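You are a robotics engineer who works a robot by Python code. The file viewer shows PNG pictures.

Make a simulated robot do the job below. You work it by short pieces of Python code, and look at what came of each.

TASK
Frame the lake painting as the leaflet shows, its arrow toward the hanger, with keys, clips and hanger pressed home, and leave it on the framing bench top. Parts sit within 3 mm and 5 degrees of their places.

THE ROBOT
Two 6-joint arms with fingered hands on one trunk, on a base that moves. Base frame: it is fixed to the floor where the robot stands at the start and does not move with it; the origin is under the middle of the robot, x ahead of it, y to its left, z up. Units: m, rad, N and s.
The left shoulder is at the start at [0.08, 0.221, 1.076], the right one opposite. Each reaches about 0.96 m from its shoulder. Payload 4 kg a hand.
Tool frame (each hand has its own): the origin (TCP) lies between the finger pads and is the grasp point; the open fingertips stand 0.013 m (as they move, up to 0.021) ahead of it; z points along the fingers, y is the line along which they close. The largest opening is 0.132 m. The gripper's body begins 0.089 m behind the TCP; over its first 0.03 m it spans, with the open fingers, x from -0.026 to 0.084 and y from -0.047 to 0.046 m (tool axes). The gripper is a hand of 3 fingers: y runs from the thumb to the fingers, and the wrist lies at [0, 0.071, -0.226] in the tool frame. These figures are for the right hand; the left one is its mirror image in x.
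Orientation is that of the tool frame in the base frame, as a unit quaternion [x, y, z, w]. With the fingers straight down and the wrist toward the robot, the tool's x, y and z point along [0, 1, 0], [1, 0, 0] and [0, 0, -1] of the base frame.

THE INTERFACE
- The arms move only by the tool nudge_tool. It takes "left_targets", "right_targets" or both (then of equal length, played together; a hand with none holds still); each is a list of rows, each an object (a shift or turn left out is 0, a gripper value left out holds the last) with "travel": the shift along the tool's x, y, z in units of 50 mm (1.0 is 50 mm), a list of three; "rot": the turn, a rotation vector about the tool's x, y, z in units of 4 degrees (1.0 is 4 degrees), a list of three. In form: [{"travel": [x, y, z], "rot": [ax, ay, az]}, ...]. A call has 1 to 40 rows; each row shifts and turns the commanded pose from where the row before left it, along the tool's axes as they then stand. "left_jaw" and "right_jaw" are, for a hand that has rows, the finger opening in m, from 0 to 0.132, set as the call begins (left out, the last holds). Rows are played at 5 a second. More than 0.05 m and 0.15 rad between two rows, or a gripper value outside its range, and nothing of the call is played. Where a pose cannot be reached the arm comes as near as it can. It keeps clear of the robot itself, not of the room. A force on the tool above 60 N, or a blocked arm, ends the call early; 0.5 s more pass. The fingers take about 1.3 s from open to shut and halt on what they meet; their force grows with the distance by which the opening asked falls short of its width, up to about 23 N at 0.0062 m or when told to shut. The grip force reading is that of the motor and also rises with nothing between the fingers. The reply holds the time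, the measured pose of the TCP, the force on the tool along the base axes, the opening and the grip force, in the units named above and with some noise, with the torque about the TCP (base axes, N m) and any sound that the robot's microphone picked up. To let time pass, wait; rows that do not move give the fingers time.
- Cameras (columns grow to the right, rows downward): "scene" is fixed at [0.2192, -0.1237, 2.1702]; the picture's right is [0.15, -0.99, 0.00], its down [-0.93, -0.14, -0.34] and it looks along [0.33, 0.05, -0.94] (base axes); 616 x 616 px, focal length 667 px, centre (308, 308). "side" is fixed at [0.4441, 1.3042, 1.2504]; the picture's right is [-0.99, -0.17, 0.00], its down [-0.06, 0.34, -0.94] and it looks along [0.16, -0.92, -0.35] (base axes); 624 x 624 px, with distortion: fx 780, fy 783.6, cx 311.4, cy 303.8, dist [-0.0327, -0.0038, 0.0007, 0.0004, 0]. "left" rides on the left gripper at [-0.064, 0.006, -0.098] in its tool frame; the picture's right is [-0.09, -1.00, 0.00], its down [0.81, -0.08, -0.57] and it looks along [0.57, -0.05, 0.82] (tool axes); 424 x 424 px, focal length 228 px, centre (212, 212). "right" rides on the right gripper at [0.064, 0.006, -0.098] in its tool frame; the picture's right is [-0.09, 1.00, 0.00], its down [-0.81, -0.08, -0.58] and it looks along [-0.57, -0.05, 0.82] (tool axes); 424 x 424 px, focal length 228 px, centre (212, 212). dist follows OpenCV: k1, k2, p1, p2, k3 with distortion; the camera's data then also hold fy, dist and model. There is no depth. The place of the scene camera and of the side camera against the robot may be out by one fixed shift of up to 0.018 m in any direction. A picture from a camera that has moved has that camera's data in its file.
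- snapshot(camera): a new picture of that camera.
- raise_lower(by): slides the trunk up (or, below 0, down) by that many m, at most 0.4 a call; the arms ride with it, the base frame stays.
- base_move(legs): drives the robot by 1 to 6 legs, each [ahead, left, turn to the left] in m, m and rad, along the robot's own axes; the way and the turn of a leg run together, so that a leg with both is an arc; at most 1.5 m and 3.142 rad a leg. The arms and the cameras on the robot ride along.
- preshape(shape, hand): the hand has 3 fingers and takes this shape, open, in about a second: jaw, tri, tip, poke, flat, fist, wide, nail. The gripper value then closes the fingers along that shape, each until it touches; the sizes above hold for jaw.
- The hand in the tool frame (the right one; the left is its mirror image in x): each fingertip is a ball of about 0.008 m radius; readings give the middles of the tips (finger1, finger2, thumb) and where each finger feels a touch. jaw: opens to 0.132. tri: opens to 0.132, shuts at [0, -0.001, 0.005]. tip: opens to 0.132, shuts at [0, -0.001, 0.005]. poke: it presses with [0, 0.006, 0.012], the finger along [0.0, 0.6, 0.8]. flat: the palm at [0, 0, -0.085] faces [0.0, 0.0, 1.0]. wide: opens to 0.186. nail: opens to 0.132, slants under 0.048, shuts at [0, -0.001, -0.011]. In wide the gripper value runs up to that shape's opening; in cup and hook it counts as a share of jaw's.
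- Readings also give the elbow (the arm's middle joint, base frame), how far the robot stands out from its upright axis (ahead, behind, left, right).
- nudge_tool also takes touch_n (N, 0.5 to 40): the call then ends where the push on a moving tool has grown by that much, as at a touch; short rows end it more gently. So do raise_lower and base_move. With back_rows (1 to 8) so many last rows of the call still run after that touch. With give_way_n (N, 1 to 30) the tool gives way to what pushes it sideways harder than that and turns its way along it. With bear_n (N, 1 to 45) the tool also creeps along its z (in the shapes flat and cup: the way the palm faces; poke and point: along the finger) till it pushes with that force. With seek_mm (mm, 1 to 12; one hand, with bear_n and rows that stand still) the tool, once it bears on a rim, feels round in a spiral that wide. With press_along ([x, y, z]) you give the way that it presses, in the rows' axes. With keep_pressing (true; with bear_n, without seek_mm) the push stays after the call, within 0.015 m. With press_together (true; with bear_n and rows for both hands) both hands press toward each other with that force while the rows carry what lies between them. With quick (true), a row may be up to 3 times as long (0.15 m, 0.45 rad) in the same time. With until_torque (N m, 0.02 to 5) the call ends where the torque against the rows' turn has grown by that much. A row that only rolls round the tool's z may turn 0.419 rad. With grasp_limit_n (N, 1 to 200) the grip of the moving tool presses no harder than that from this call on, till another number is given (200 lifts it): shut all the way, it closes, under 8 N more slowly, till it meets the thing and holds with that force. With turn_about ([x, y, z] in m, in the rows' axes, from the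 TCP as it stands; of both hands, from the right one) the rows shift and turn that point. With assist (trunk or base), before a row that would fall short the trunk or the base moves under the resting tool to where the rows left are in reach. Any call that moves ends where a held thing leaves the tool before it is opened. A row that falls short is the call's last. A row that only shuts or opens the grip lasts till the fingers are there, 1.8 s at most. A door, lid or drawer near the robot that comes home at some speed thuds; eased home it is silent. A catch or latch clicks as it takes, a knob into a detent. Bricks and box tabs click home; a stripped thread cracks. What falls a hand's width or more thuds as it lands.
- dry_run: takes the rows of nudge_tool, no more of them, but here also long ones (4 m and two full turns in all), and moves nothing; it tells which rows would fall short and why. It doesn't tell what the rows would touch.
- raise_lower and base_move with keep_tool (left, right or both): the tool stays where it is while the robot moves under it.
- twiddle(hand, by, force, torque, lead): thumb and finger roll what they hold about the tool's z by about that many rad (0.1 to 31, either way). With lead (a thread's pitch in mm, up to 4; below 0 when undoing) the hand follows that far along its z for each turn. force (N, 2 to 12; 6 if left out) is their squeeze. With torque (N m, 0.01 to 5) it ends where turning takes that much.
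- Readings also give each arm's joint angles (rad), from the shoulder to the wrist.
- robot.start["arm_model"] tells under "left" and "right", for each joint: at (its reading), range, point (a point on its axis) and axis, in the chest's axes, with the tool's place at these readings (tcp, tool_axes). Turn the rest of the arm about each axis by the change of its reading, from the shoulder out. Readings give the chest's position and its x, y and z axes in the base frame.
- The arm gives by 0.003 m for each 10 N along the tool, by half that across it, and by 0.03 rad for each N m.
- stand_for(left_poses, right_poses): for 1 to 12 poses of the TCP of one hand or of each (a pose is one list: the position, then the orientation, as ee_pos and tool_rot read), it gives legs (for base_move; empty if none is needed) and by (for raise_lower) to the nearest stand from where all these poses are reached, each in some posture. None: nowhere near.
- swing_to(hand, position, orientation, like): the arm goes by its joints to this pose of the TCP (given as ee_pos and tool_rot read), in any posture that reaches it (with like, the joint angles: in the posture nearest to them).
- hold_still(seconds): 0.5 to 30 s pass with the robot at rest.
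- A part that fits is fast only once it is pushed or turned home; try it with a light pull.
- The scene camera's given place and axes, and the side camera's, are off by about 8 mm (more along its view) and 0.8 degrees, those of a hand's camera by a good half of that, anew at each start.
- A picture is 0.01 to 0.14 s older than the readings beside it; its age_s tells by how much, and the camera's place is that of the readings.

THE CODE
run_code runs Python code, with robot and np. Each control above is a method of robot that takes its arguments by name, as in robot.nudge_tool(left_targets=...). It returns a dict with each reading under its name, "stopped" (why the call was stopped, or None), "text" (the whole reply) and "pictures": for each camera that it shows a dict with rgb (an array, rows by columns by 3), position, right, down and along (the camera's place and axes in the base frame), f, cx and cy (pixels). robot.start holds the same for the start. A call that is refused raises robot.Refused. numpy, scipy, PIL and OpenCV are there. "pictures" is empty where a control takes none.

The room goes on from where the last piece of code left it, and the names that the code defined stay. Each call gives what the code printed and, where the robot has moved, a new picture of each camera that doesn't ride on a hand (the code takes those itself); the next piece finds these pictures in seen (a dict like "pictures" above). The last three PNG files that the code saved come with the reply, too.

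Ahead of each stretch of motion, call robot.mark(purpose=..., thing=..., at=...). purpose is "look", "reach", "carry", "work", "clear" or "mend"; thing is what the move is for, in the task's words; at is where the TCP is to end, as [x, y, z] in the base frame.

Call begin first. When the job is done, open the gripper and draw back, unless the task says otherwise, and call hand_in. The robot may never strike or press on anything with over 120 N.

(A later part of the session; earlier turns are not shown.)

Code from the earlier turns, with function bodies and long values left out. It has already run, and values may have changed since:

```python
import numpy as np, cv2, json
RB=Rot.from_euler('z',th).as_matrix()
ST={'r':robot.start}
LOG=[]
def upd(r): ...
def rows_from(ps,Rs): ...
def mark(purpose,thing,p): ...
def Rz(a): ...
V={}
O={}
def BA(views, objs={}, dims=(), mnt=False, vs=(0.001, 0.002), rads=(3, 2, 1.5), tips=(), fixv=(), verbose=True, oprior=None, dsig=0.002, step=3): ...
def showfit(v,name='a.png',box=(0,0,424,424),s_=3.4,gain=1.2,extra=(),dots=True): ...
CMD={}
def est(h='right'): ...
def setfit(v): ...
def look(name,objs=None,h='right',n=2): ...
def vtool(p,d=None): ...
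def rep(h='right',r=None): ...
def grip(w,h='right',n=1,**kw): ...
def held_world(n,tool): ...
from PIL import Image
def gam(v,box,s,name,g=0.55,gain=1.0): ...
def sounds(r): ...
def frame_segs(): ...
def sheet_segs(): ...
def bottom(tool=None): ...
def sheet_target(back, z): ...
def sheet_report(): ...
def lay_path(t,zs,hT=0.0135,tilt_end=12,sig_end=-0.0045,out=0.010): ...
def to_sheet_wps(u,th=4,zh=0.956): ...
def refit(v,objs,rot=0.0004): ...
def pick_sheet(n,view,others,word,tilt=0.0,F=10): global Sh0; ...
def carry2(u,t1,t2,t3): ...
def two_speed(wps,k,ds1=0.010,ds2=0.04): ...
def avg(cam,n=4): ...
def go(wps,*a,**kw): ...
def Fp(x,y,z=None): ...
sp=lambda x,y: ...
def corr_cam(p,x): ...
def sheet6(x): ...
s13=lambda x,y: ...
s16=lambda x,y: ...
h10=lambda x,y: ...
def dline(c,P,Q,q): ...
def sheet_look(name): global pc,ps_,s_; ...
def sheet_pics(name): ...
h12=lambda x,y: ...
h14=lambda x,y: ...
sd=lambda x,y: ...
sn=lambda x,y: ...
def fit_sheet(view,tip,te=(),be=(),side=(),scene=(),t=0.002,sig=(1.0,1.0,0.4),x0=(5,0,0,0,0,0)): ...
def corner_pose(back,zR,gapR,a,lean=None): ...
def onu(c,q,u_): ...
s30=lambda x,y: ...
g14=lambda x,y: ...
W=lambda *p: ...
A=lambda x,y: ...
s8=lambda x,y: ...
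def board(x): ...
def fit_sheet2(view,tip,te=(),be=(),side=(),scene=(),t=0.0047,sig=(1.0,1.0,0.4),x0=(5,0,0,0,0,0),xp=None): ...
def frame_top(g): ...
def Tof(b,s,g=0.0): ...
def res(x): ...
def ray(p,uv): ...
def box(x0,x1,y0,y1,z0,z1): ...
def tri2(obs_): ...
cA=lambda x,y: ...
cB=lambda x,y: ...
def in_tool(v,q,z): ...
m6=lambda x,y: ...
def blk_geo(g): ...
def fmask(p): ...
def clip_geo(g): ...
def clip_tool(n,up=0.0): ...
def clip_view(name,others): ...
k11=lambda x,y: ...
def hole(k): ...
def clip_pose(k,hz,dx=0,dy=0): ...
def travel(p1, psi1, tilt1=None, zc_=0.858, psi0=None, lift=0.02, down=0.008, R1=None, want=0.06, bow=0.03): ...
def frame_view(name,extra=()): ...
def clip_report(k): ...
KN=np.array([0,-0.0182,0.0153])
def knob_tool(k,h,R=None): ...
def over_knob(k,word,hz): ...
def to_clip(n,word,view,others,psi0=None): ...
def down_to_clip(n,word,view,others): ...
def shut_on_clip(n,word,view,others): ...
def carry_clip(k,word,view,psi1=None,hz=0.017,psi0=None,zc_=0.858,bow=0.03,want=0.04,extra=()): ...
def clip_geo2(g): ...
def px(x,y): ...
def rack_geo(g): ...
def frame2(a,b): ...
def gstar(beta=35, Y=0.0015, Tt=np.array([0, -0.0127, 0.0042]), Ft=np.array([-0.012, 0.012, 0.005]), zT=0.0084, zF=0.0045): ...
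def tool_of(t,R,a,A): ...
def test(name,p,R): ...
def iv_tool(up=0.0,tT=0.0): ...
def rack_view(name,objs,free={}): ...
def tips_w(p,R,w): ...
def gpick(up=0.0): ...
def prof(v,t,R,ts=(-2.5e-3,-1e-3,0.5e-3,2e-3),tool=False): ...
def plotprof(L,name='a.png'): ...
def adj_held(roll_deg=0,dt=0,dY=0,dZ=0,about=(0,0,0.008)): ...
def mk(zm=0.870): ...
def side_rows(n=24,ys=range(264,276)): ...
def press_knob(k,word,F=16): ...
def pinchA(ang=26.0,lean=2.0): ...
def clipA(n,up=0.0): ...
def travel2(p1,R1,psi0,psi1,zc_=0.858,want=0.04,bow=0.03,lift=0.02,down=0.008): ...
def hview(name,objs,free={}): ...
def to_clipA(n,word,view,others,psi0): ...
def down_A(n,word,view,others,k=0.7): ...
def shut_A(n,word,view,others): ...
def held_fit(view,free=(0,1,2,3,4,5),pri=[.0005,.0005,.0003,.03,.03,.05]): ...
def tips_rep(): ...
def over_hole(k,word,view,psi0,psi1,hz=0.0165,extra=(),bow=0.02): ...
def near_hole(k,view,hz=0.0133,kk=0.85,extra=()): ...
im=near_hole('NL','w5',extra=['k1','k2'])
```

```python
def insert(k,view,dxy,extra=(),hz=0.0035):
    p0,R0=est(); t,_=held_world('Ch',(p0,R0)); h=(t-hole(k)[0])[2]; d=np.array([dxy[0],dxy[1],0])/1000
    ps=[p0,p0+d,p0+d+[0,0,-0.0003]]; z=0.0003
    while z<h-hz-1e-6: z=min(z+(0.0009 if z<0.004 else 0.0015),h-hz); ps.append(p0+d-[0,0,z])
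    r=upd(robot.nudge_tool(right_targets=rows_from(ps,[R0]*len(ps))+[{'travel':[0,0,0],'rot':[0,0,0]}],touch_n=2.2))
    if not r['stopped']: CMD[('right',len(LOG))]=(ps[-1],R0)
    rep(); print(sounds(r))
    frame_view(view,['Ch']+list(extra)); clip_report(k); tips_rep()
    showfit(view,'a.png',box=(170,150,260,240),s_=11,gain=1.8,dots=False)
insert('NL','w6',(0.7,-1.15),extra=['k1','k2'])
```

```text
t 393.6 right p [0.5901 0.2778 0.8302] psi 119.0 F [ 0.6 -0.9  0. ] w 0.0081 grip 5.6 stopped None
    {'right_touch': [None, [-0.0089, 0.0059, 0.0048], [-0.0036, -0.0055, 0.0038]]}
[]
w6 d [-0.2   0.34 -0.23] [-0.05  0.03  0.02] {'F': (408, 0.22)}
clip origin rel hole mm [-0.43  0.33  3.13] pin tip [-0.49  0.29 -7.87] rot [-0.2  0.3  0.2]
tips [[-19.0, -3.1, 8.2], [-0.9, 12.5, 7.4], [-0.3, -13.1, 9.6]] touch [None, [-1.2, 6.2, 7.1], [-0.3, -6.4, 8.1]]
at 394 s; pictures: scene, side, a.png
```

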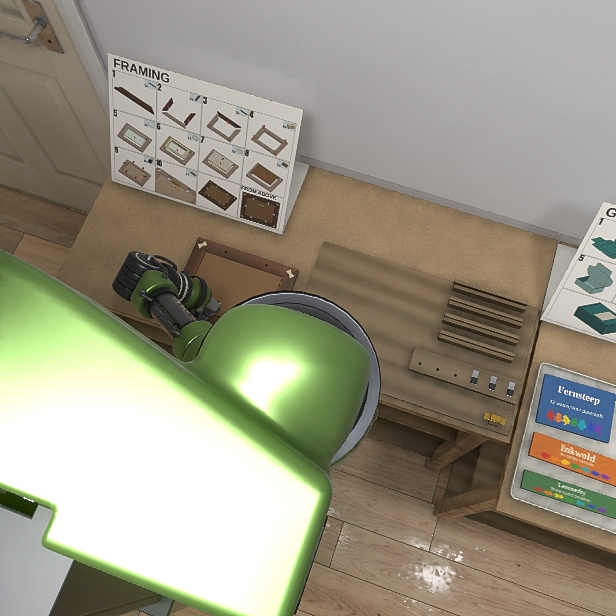

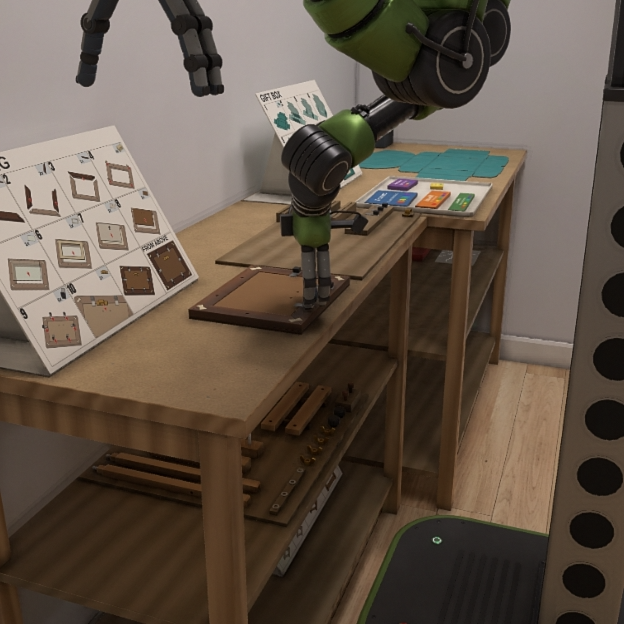

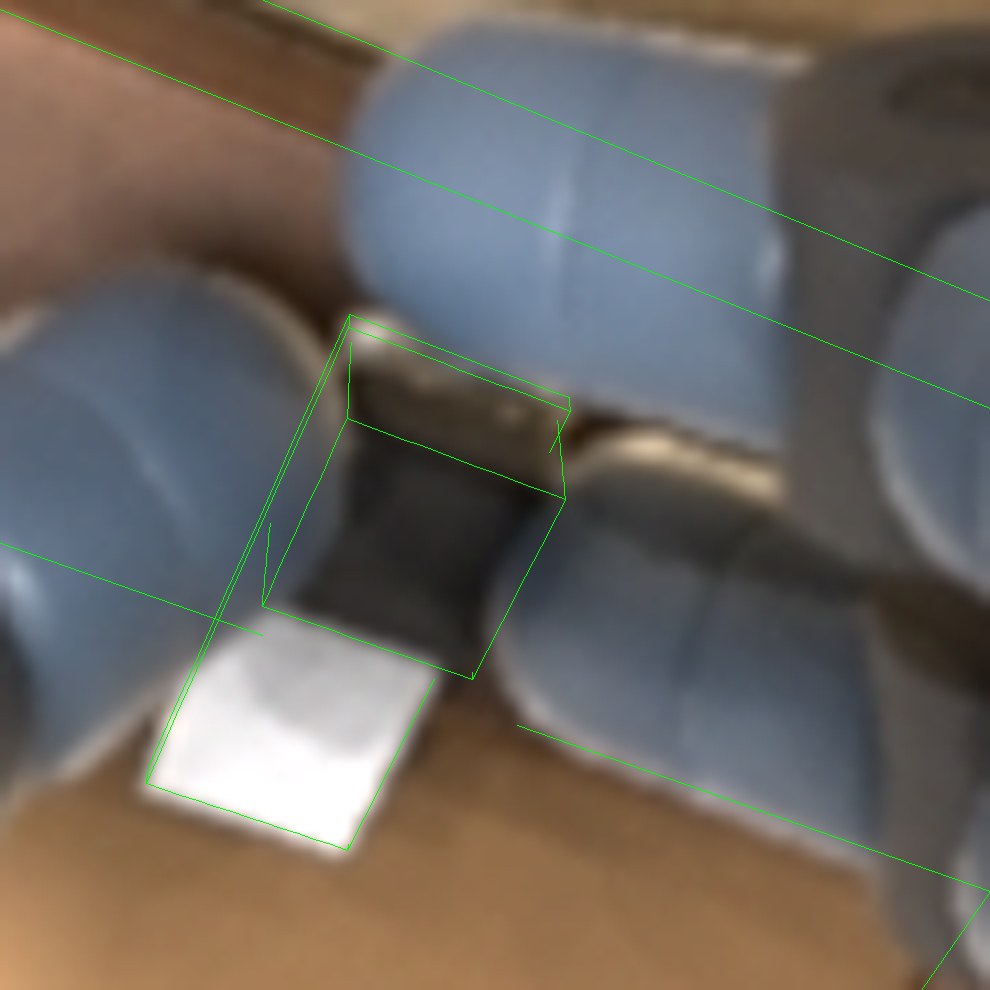

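```python
def seat(k,word,name,view,extra=()):
    over_knob(k,word,0.0042)
    P,Rh,psi=hole(k)
    O[name]=dict(t='C2',x=np.array([P[0],P[1],P[2]+0.003,0,0,O['F']['x'][5]+np.radians(psi)]),z=None,held=False,R0=np.eye(3))
    frame_view(view,[name]+list(extra))
    BA([view],{name:[2,5]},vs=(0.001,0.0005),step=1.5,rads=(3,2,1.5)); setfit(view)
    print('height',np.round((O[name]['x'][2]-P[2])*1000,1),'yaw',np.round(np.degrees(O[name]['x'][5]-O['F']['x'][5])-psi,1))
    showfit(view,'a.png',box=(110,130,280,300),s_=6,dots=False)
    p,R=est(); print('nail',np.round((p+R@KN-P)*1000,1))
seat('NL','clip 3','k3','w7',['k1','k2'])
```

```text
check right rows 7 min margins [0.8  1.4  0.87 2.3  0.35 2.03] ik err 0.0000 max dq 0.04 end q [-1.07  0.31  0.91 -0.55 -1.64 -0.94]
(np.float64(0.35273662926713545), np.float64(1.162922175868201e-06))
t 396.4 right p [0.5883 0.2956 0.8464] psi 119.0 F [-0.4  0.8 -0.5] w 0.015 grip 0.0 stopped None
[]
w7 d [ 0.33  0.01 -0.02] [-0.03  0.03  0.  ] {'F': (432, 0.2)}
k3 [594.93 281.1  819.09] [0.   0.   2.85] +- [ 0.66 40.41]
w7 d [ 0.34 -0.02 -0.03] [-0.04  0.03  0.  ] {'F': (476, 0.19), 'k3': (14, 0.09), 'k1': (32, 0.2)}
height 3.5 yaw 3.0
nail [ 1.1 -0.7 14.5]
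at 396 s; pictures: scene, side, a.png
```

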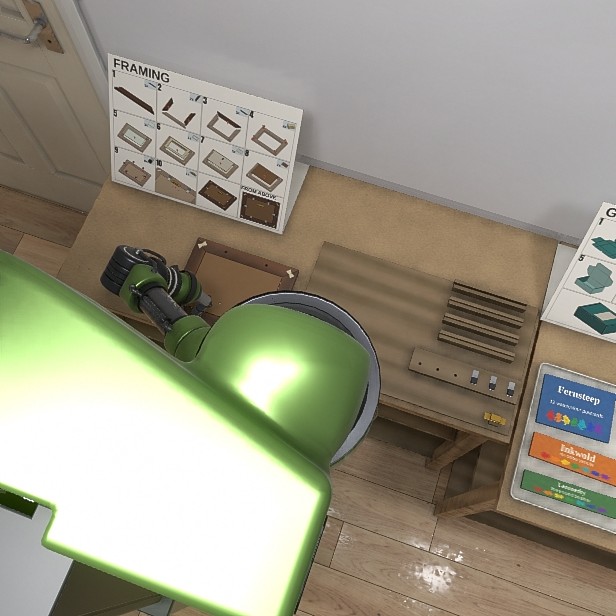

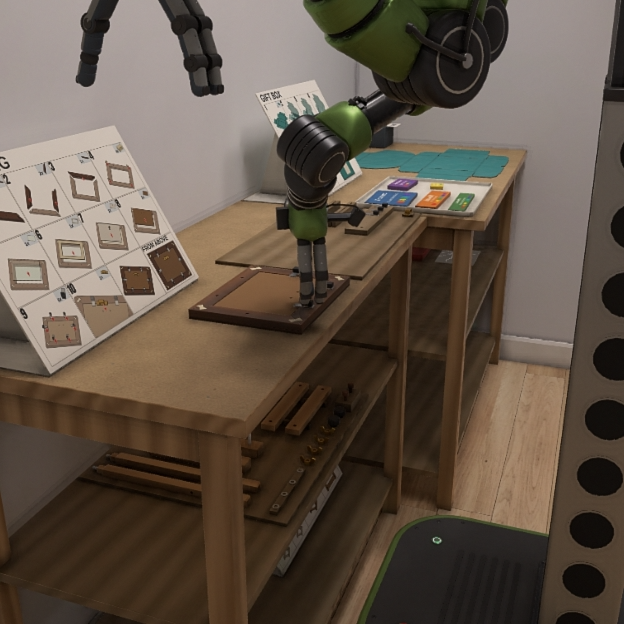

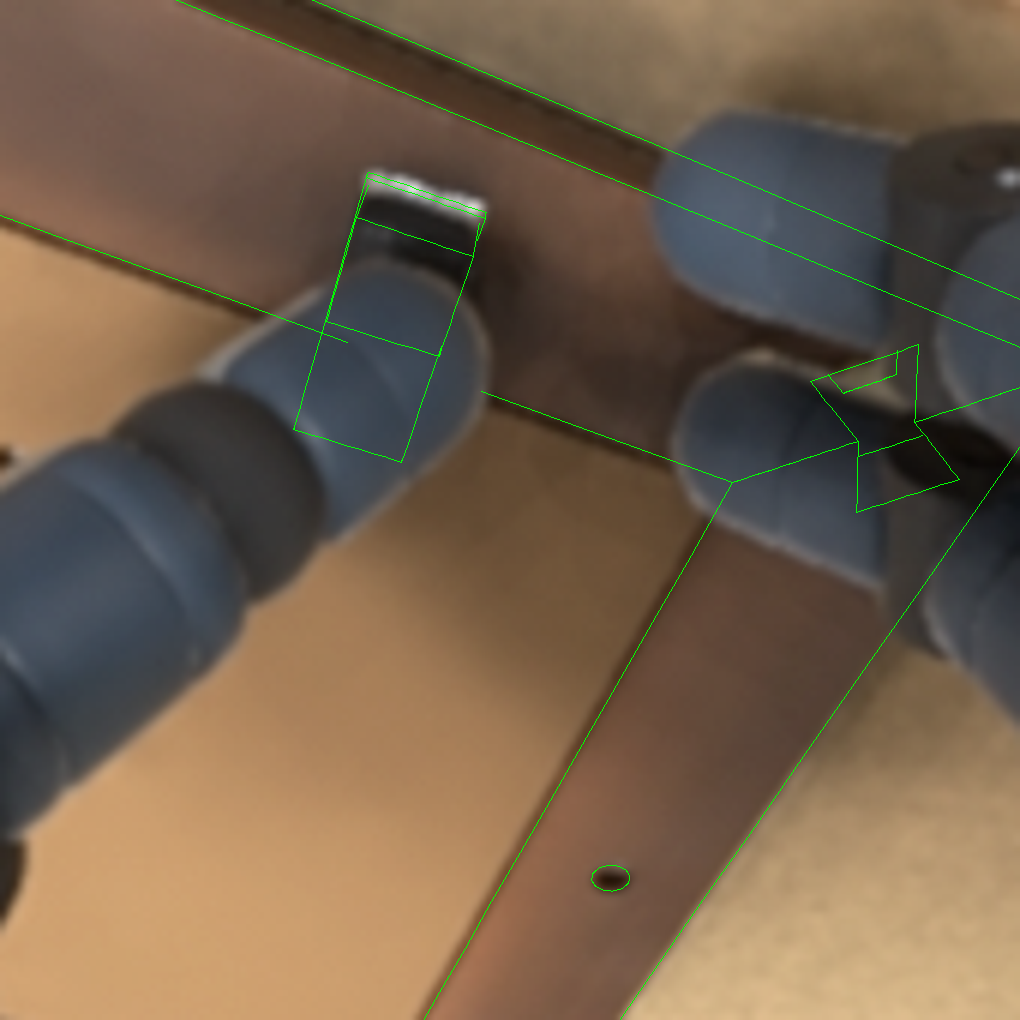

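```python
look('w7b',['F'],n=16); V['w7b']['d']=V['w7']['d'].copy(); V['w7b']['tp'],V['w7b']['tR'],V['w7b']['base']=V['w7']['tp'],V['w7']['tR'],V['w7']['base']
for k_ in V['w7']:
    if k_!='rgb': V['w7b'][k_]=V['w7'][k_]
gam('w7b',(160,150,200,190),24,'a.png',0.6,1.1)
y0=O['k3']['x'][5]; O['k3']['x'][5]=O['F']['x'][5]
showfit('w7b','b.png',box=(160,150,200,190),s_=24,gain=1.6,dots=False); O['k3']['x'][5]=y0
S=avg('scene',12); Image.fromarray(np.clip(np.asarray(S['rgb'])*1.5,0,255).astype(np.uint8)).crop((175,275,235,335)).resize((960,960),Image.BICUBIC).save('c.png')
```

```text
at 396 s; pictures: a.png, b.png, c.png
```

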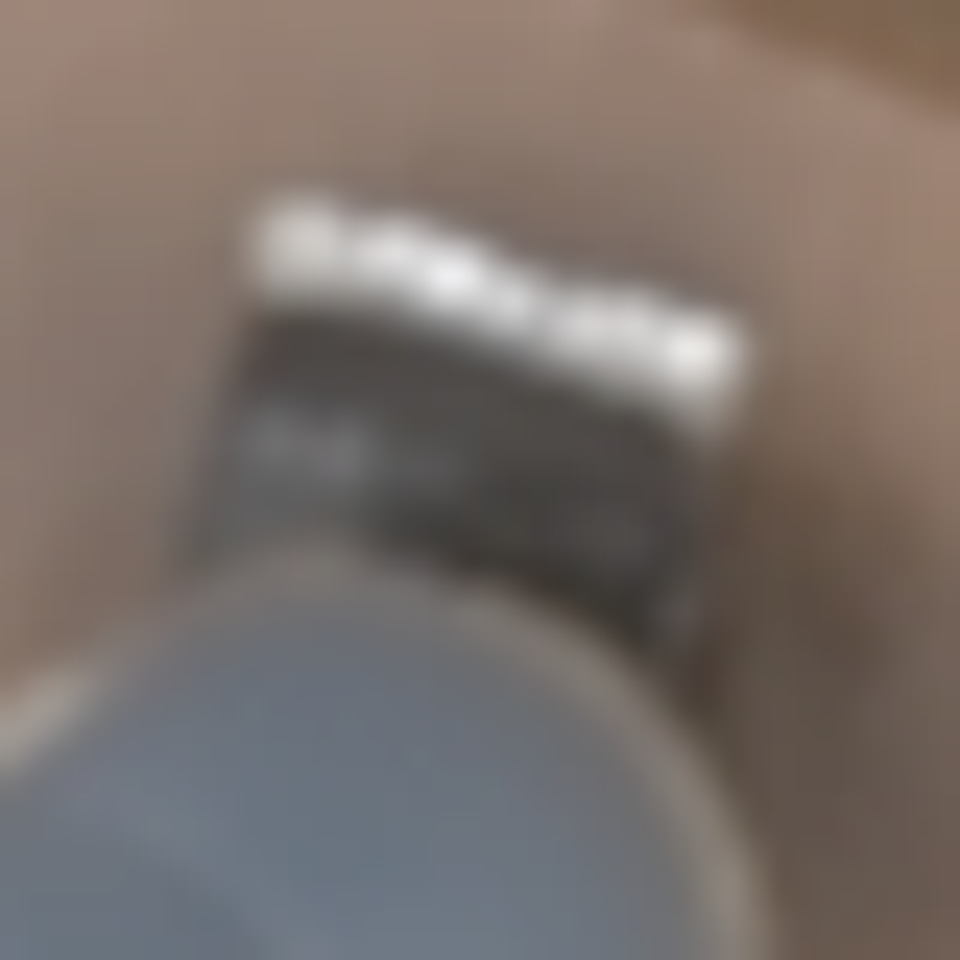

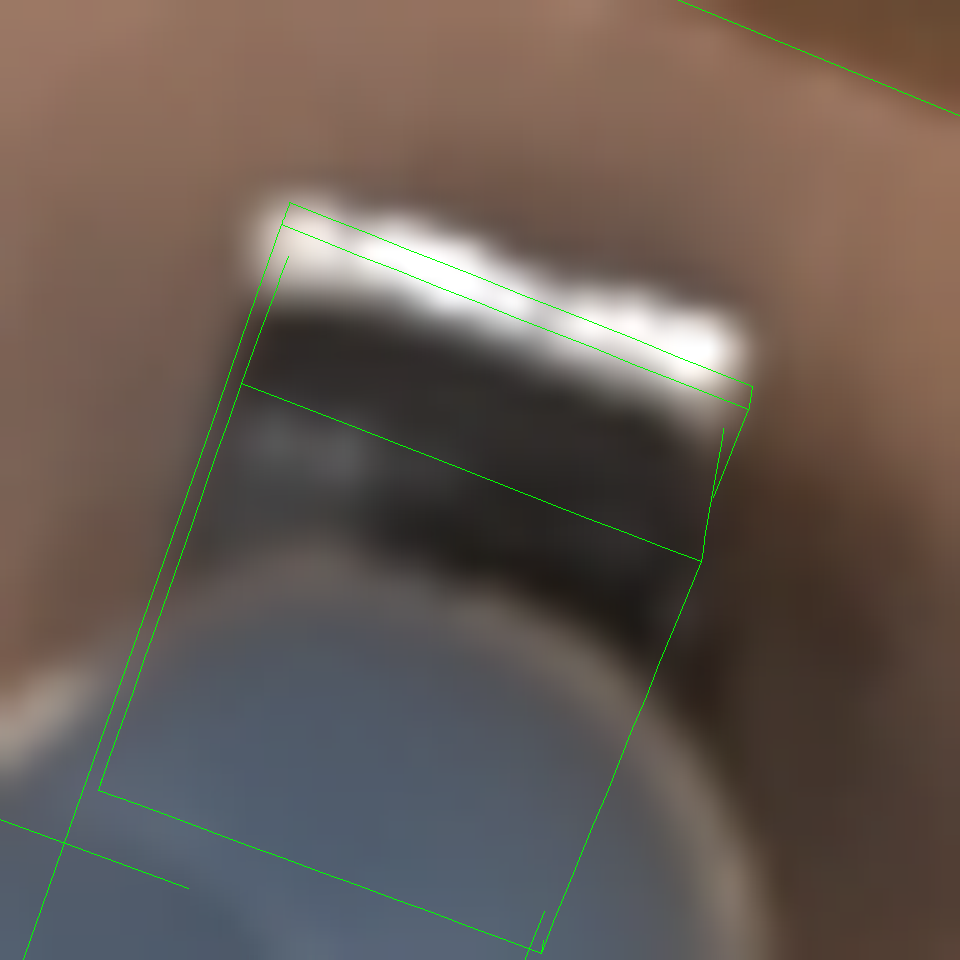

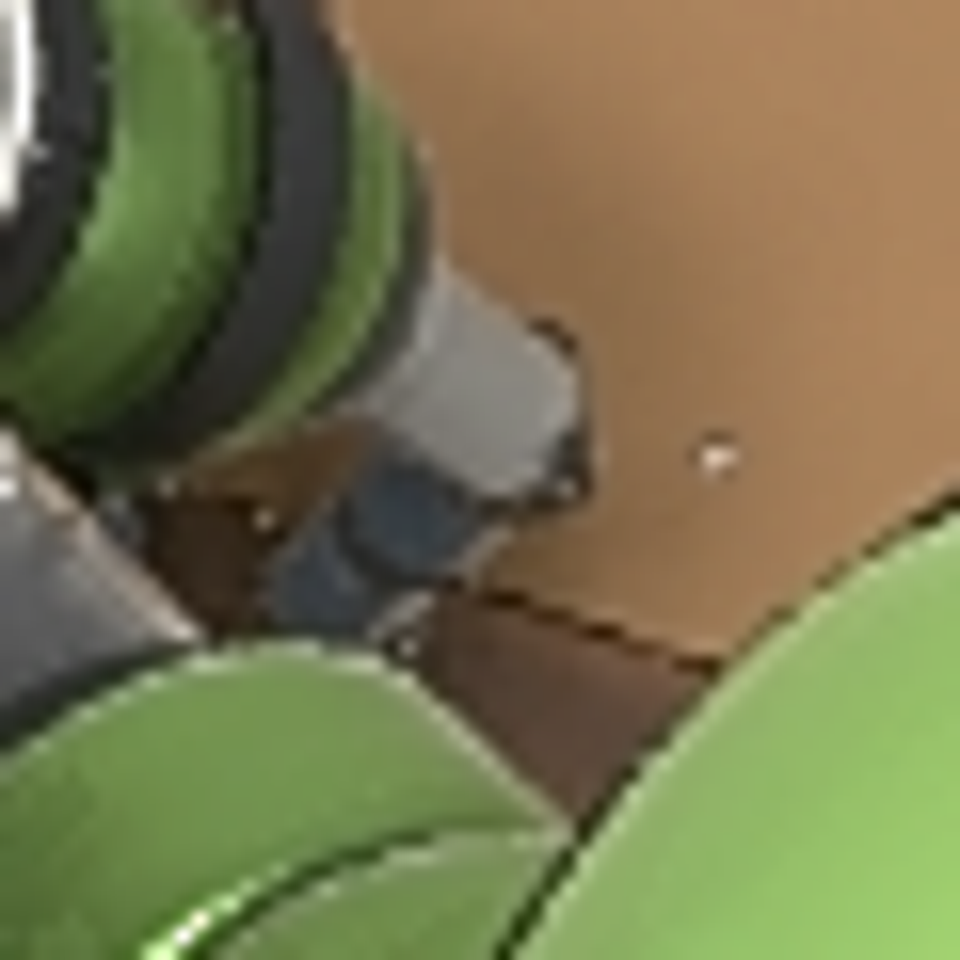

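```python
pw,Rw=vtool(V['w6']); p0,R0=est(); P,Rh,_=hole('NL')
pw=pw+np.array([0.0004,-0.0003,0.0005])
mark('mend','straighten clip 3',pw)
top=p0[2]
r=go([(np.array([pw[0],pw[1],top]),Rw),(pw,Rw)],blend=0.004,ds=0.006,still=1,touch_n=3)
frame_view('w8',['k3','k1']); BA(['w8'],{'k3':[2,5]},vs=(0.001,0.0005),step=1,rads=(3,2,1.5)); setfit('w8')
print('height',np.round((O['k3']['x'][2]-P[2])*1000,1),'yaw',np.round(np.degrees(O['k3']['x'][5]-O['F']['x'][5]),1))
showfit('w8','a.png',box=(170,150,260,240),s_=11,gain=1.5,dots=False)
p,R=est(); print(np.round((tips_w(p,R,ST['r']['right_width'])-P)*1000,1))
```

```text
check right rows 7 min margins [0.8  1.41 0.87 2.3  0.36 2.03] ik err 0.0000 max dq 0.03 end q [-1.05  0.28  0.91 -0.56 -1.6  -0.94]
t 398.3 right p [0.5887 0.2776 0.8303] psi 119.0 F [ 1.2  0.5 -0.7] w 0.015 grip 0.1 stopped None
   cam [0.5878 0.2765 0.8305] err mm [-1.2 -1.4 -0.7] deg [0.01 0.07 0.09]
w8 d [-0.38  1.1   0.47] [-0.04  0.02  0.01] {'F': (422, 0.19)}
k3 [594.93 281.1  818.7 ] [0.  0.  5.9] +- [0.12 5.38]
w8 d [-0.44  1.31  0.61] [-0.06  0.04  0.01] {'F': (502, 0.41), 'k3': (77, 0.22), 'k1': (119, 0.3)}
height 3.1 yaw 6.0
[[-25.    5.4  11.5]
 [ -4.   17.   10.7]
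 [  0.9 -16.5  11.6]
 [-26.1   6.6   1.2]
 [ -5.1  18.3   0.5]
 [  1.3 -18.1   0.5]]
at 398 s; pictures: scene, side, a.png
```

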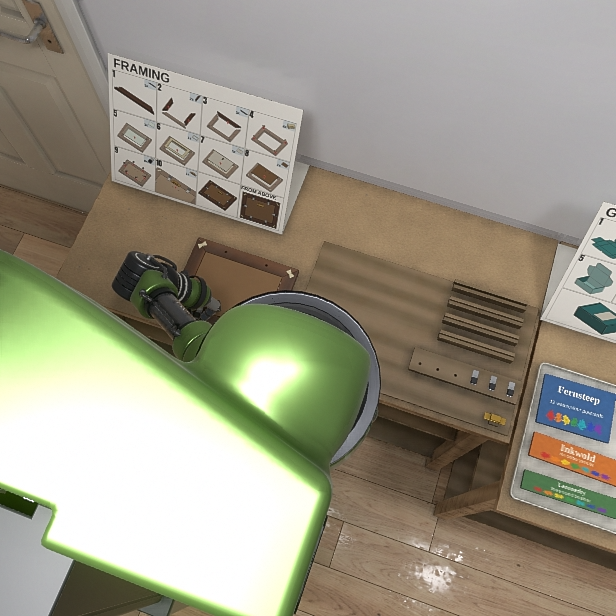

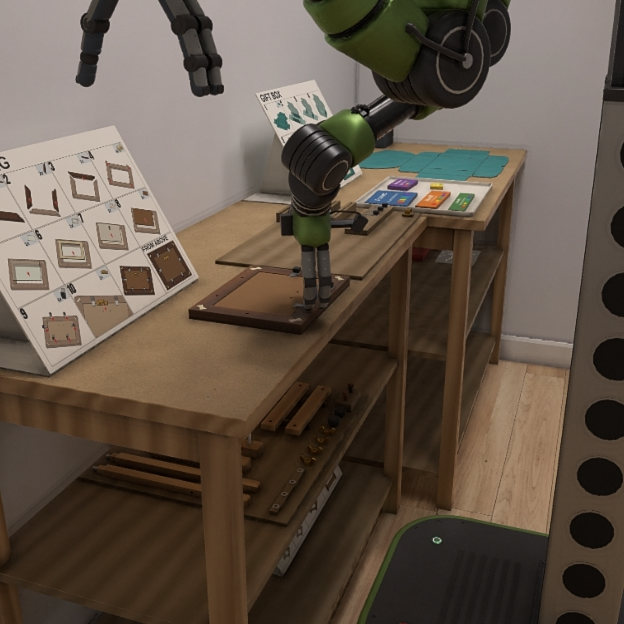

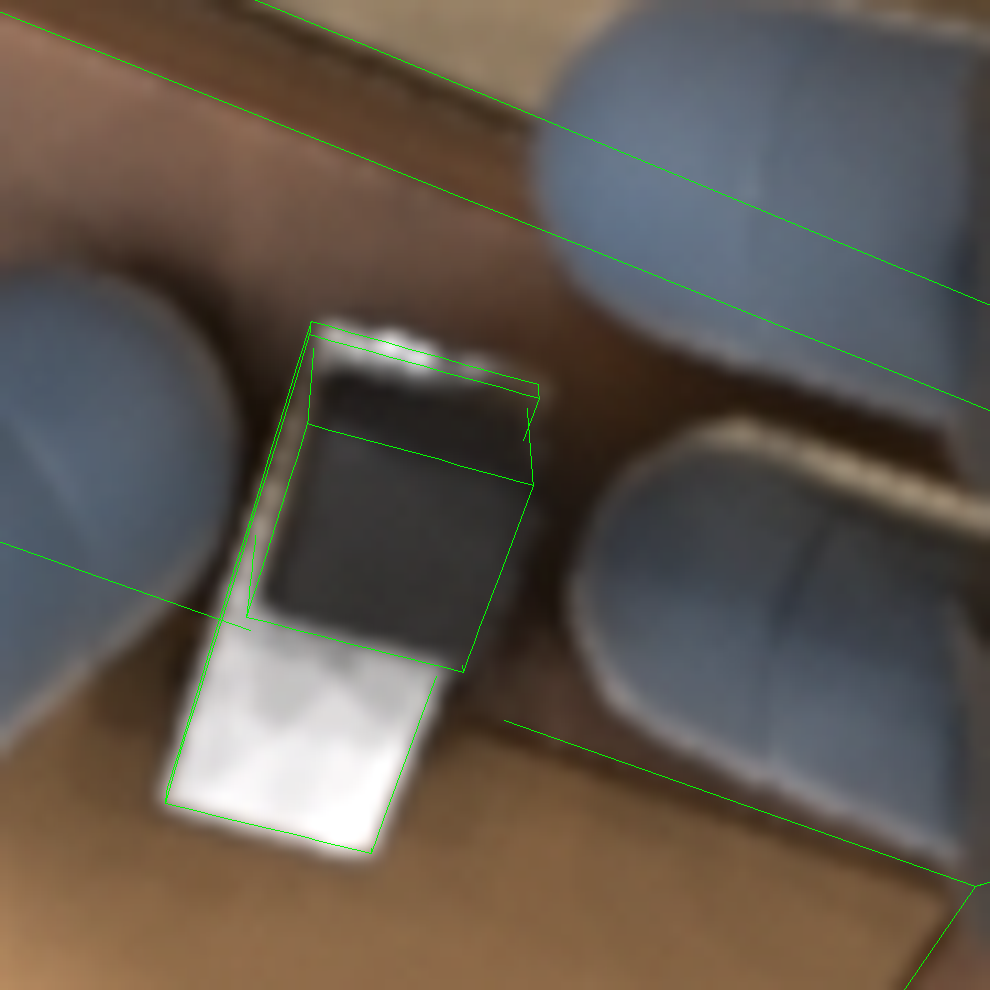

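```python
p0,R0=est(); d=np.array([0.001,0.0002,0])
rows=[{'travel':list(R0.T@d/0.05),'rot':[0,0,0]}]+[{'travel':[0,0,0],'rot':[0,0,0]}]*4
r=upd(robot.nudge_tool(right_targets=rows,right_jaw=0.003,grasp_limit_n=5)); CMD[('right',len(LOG))]=(p0+d,R0); rep()
def clip_yaw(k,name,view,extra=()):
    P,Rh,psi=hole(k)
    frame_view(view,[name]+list(extra)); x0=O[name]['x'].copy()
    BA([view],{name:[0,1,5]},vs=(0.001,0.0005),step=1,rads=(4,3,2,1.5),oprior={name:[.0004,.0004,.001,.1,.1,.2]},verbose=False); setfit(view)
    y=np.degrees(O[name]['x'][5]-O['F']['x'][5])-psi; print('yaw',round(y,1),'offset',np.round((O[name]['x'][:2]-P[:2])*1000,2))
    showfit(view,'a.png',box=(170,150,260,240),s_=11,gain=1.5,dots=False); O[name]['x'][:2]=P[:2]; return y
O['k3']['x'][5]-=np.radians(4); y=clip_yaw('NL','k3','w9',['k1'])
```

```text
t 399.6 right p [0.5898 0.2783 0.8328] psi 119.0 F [-0.1 -0.7  0.1] w 0.0074 grip 5.4 stopped None
    {'right_touch': [None, [-0.0082, 0.0066, 0.0042], [-0.0046, -0.0031, 0.0037]]}
w9 d [0.07 0.22 0.07] [-0.02  0.02 -0.  ] {'F': (423, 0.18)}
yaw 0.6 offset [0.33 0.52]
at 400 s; pictures: scene, side, a.png
```

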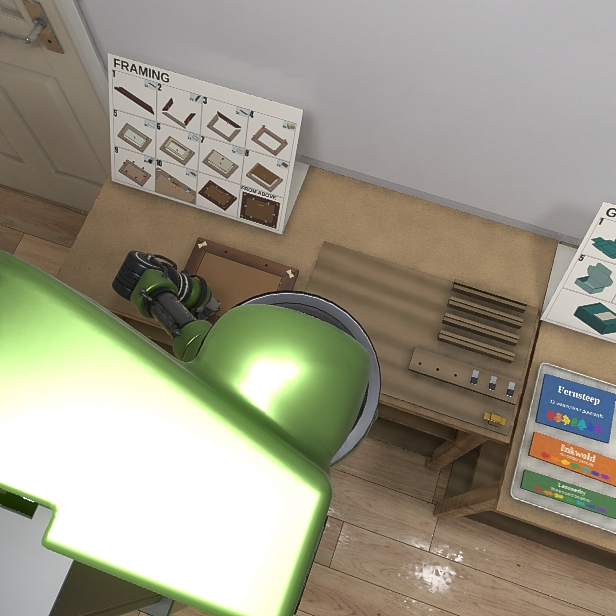

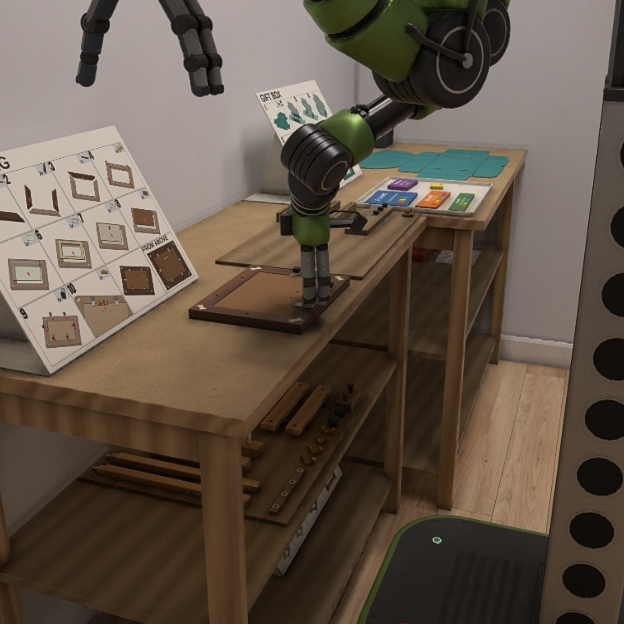

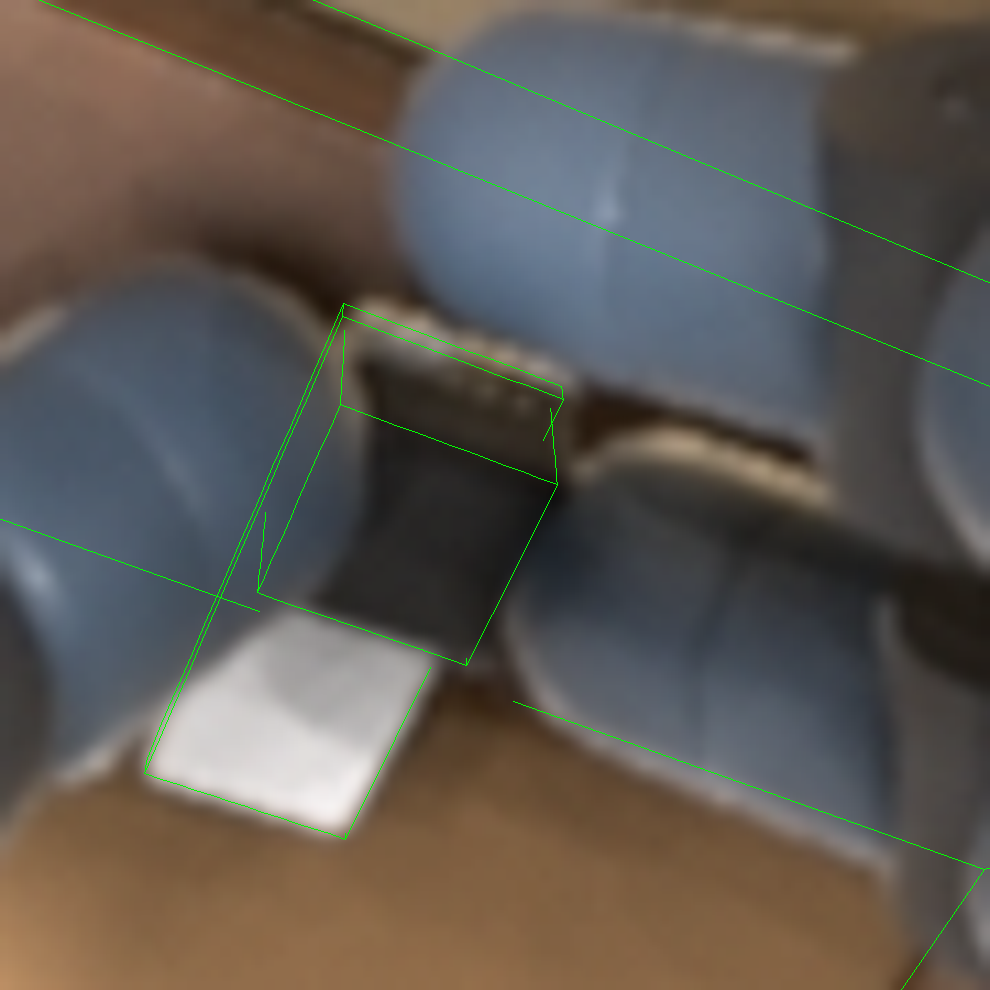

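```python
p0,R0=est(); P=hole('NL')[0]
def about(p,R,c,deg): Q=Rz(deg); return c+Q@(p-c),Q@R
w=[about(p0,R0,P,-3.0),about(p0,R0,P,-6.0)]
mark('mend','straighten clip 3',w[-1][0])
r=upd(robot.nudge_tool(right_targets=rows_from([p0]+[x[0] for x in w],[R0]+[x[1] for x in w]))); CMD[('right',len(LOG))]=w[-1]; rep()
grip(0.016,n=2)
y=clip_yaw('NL','k3','w10',['k1'])
```

```text
t 400.4 right p [0.5904 0.2797 0.8323] psi 113.1 F [-0.3 -1.1 -0.2] w 0.0074 grip 5.0 stopped None
    {'right_touch': [None, [-0.0081, 0.0068, 0.0035], [-0.0042, -0.0044, 0.0033]]}
t 401.8 right p [0.5906 0.2799 0.8326] psi 113.1 F [ 0.  -0.1 -0. ] w 0.0158 grip 0.1 stopped None
   tips [[0.0117, 0.0148, 0.005], [-0.0119, 0.0163, 0.0048], [-0.0006, -0.0171, 0.0043]]
w10 d [-0.84  0.06 -0.5 ] [-0.03  0.02  0.01] {'F': (424, 0.16)}
yaw 4.1 offset [-0.26  0.52]
at 402 s; pictures: scene, side, a.png
```

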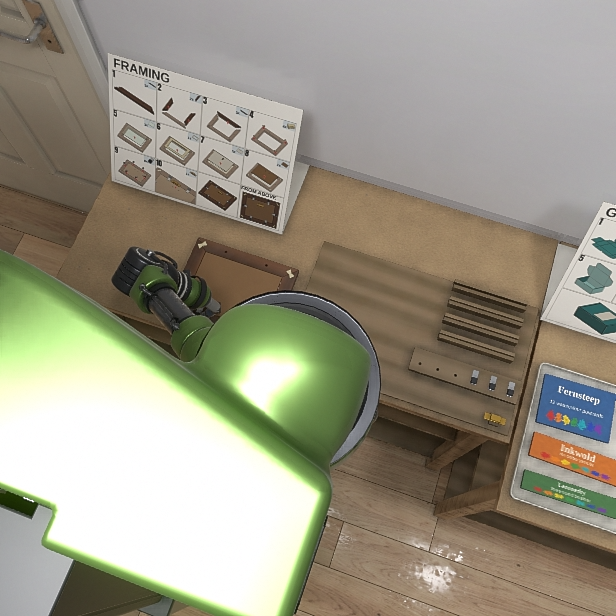

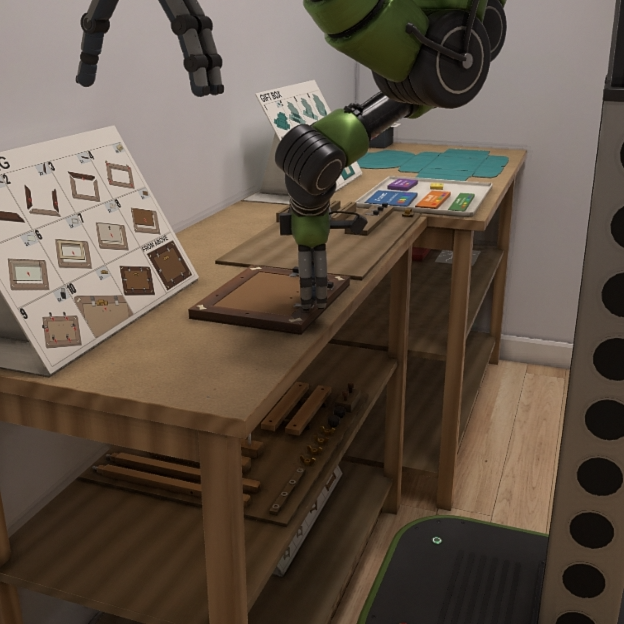

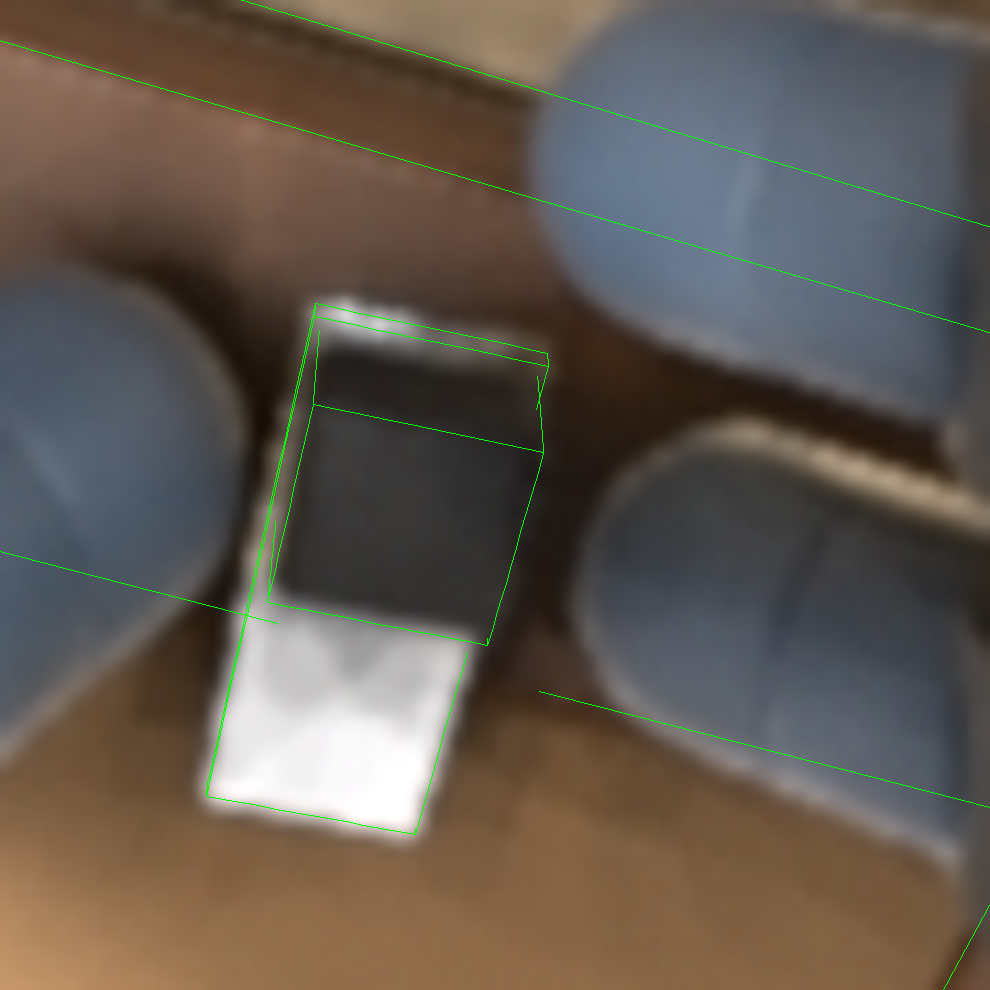

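```python
grip(0.003,n=4,grasp_limit_n=5)
O['k3']['x'][5]-=np.radians(5); y=clip_yaw('NL','k3','w11',['k1'])
p0,R0=est(); dl=-5.0-y; w=[about(p0,R0,P,dl/2),about(p0,R0,P,dl)]
r=upd(robot.nudge_tool(right_targets=rows_from([p0]+[x[0] for x in w],[R0]+[x[1] for x in w]))); CMD[('right',len(LOG))]=w[-1]; rep()
O['k3']['x'][5]+=np.radians(dl); y=clip_yaw('NL','k3','w12',['k1'])
```

```text
t 403.2 right p [0.5906 0.2798 0.8325] psi 113.1 F [-0.1 -0.  -0.2] w 0.0072 grip 4.9 stopped None
    {'right_touch': [None, [-0.0094, 0.006, 0.005], [-0.0037, -0.0051, 0.0042]]}
   tips [[0.0125, 0.0071, 0.0038], [-0.0116, 0.0115, 0.0055], [0.0002, -0.0105, 0.0027]]
w11 d [-0.61 -0.63 -0.29] [-0.01  0.02  0.01] {'F': (418, 0.14)}
yaw -2.7 offset [-0.23  0.47]
t 404.0 right p [0.5906 0.2798 0.8323] psi 110.7 F [ 0.3  0.7 -0.3] w 0.0072 grip 4.8 stopped None
    {'right_touch': [None, [-0.0093, 0.0057, 0.0046], [-0.0031, -0.0057, 0.0031]]}
w12 d [-0.43 -0.49  0.43] [ 0.03 -0.   -0.02] {'F': (420, 0.19)}
yaw -4.1 offset [-0.37  0.4 ]
at 404 s; pictures: scene, side, a.png
```

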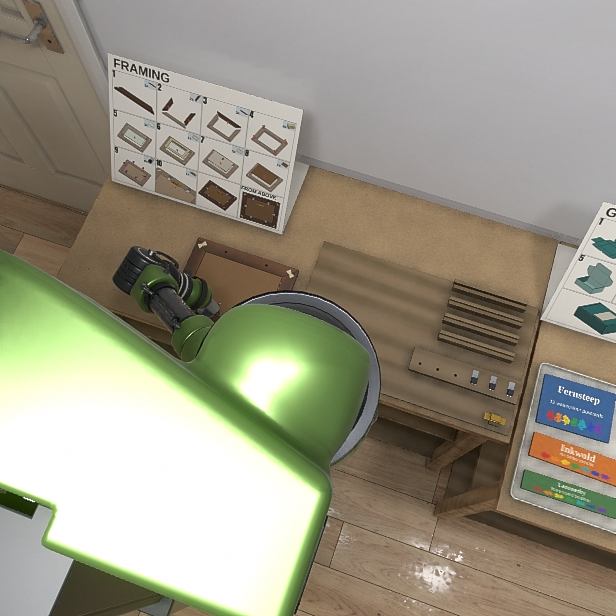

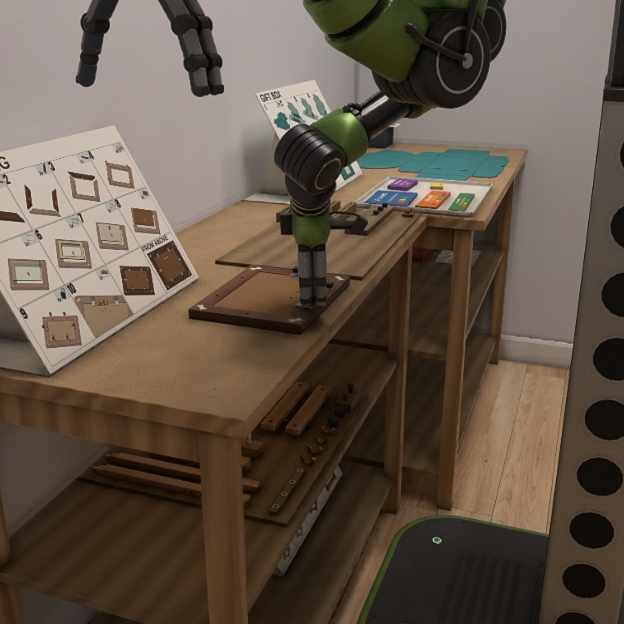

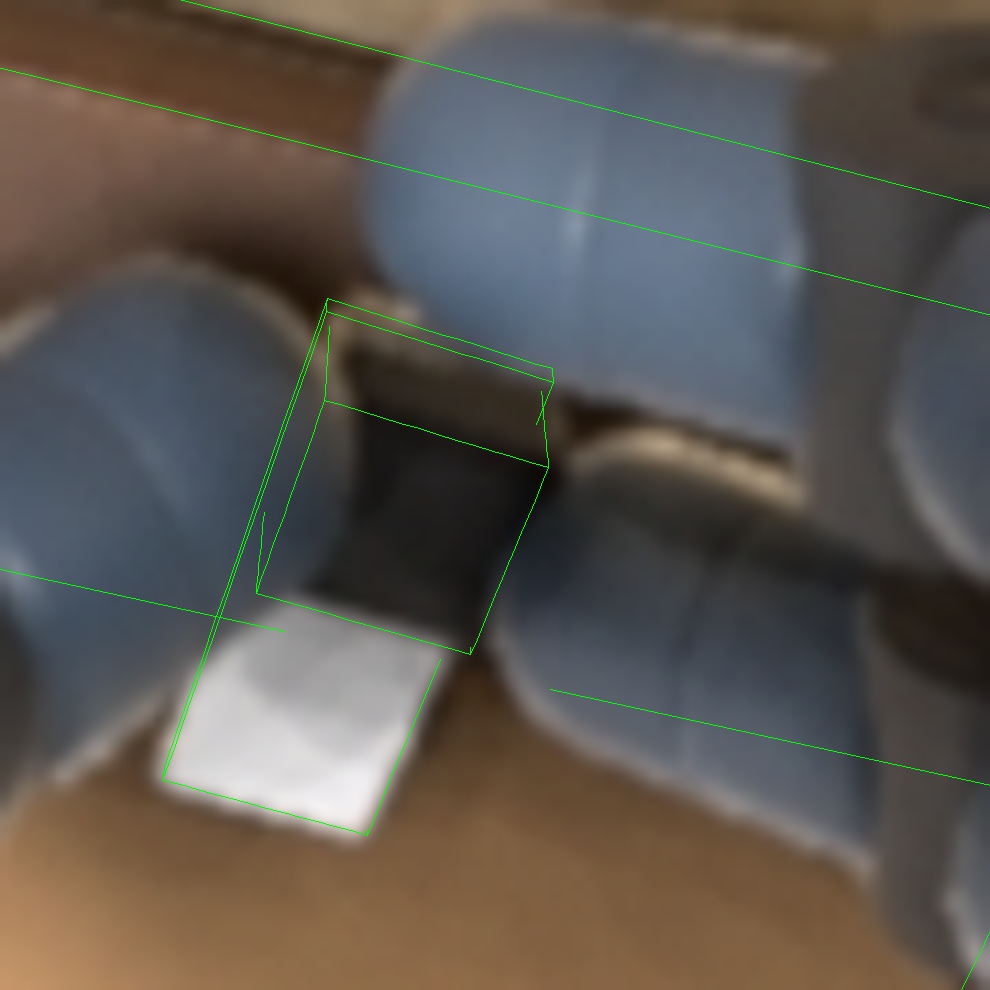

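```python
grip(0.0105,n=2)
O['k3']['x'][5]+=np.radians(5); y=clip_yaw('NL','k3','w13',['k1'])
```

```text
t 404.7 right p [0.5906 0.2799 0.8324] psi 110.5 F [-0.4  0.1 -0.1] w 0.0099 grip 0.2 stopped None
   tips [[0.012, 0.0093, 0.0044], [-0.0123, 0.0137, 0.0045], [0.0002, -0.0125, 0.0031]]
w13 d [ 0.07 -0.32  0.15] [ 0.01  0.01 -0.01] {'F': (415, 0.16)}
yaw -1.5 offset [-0.32  0.63]
at 405 s; pictures: scene, side, a.png
```

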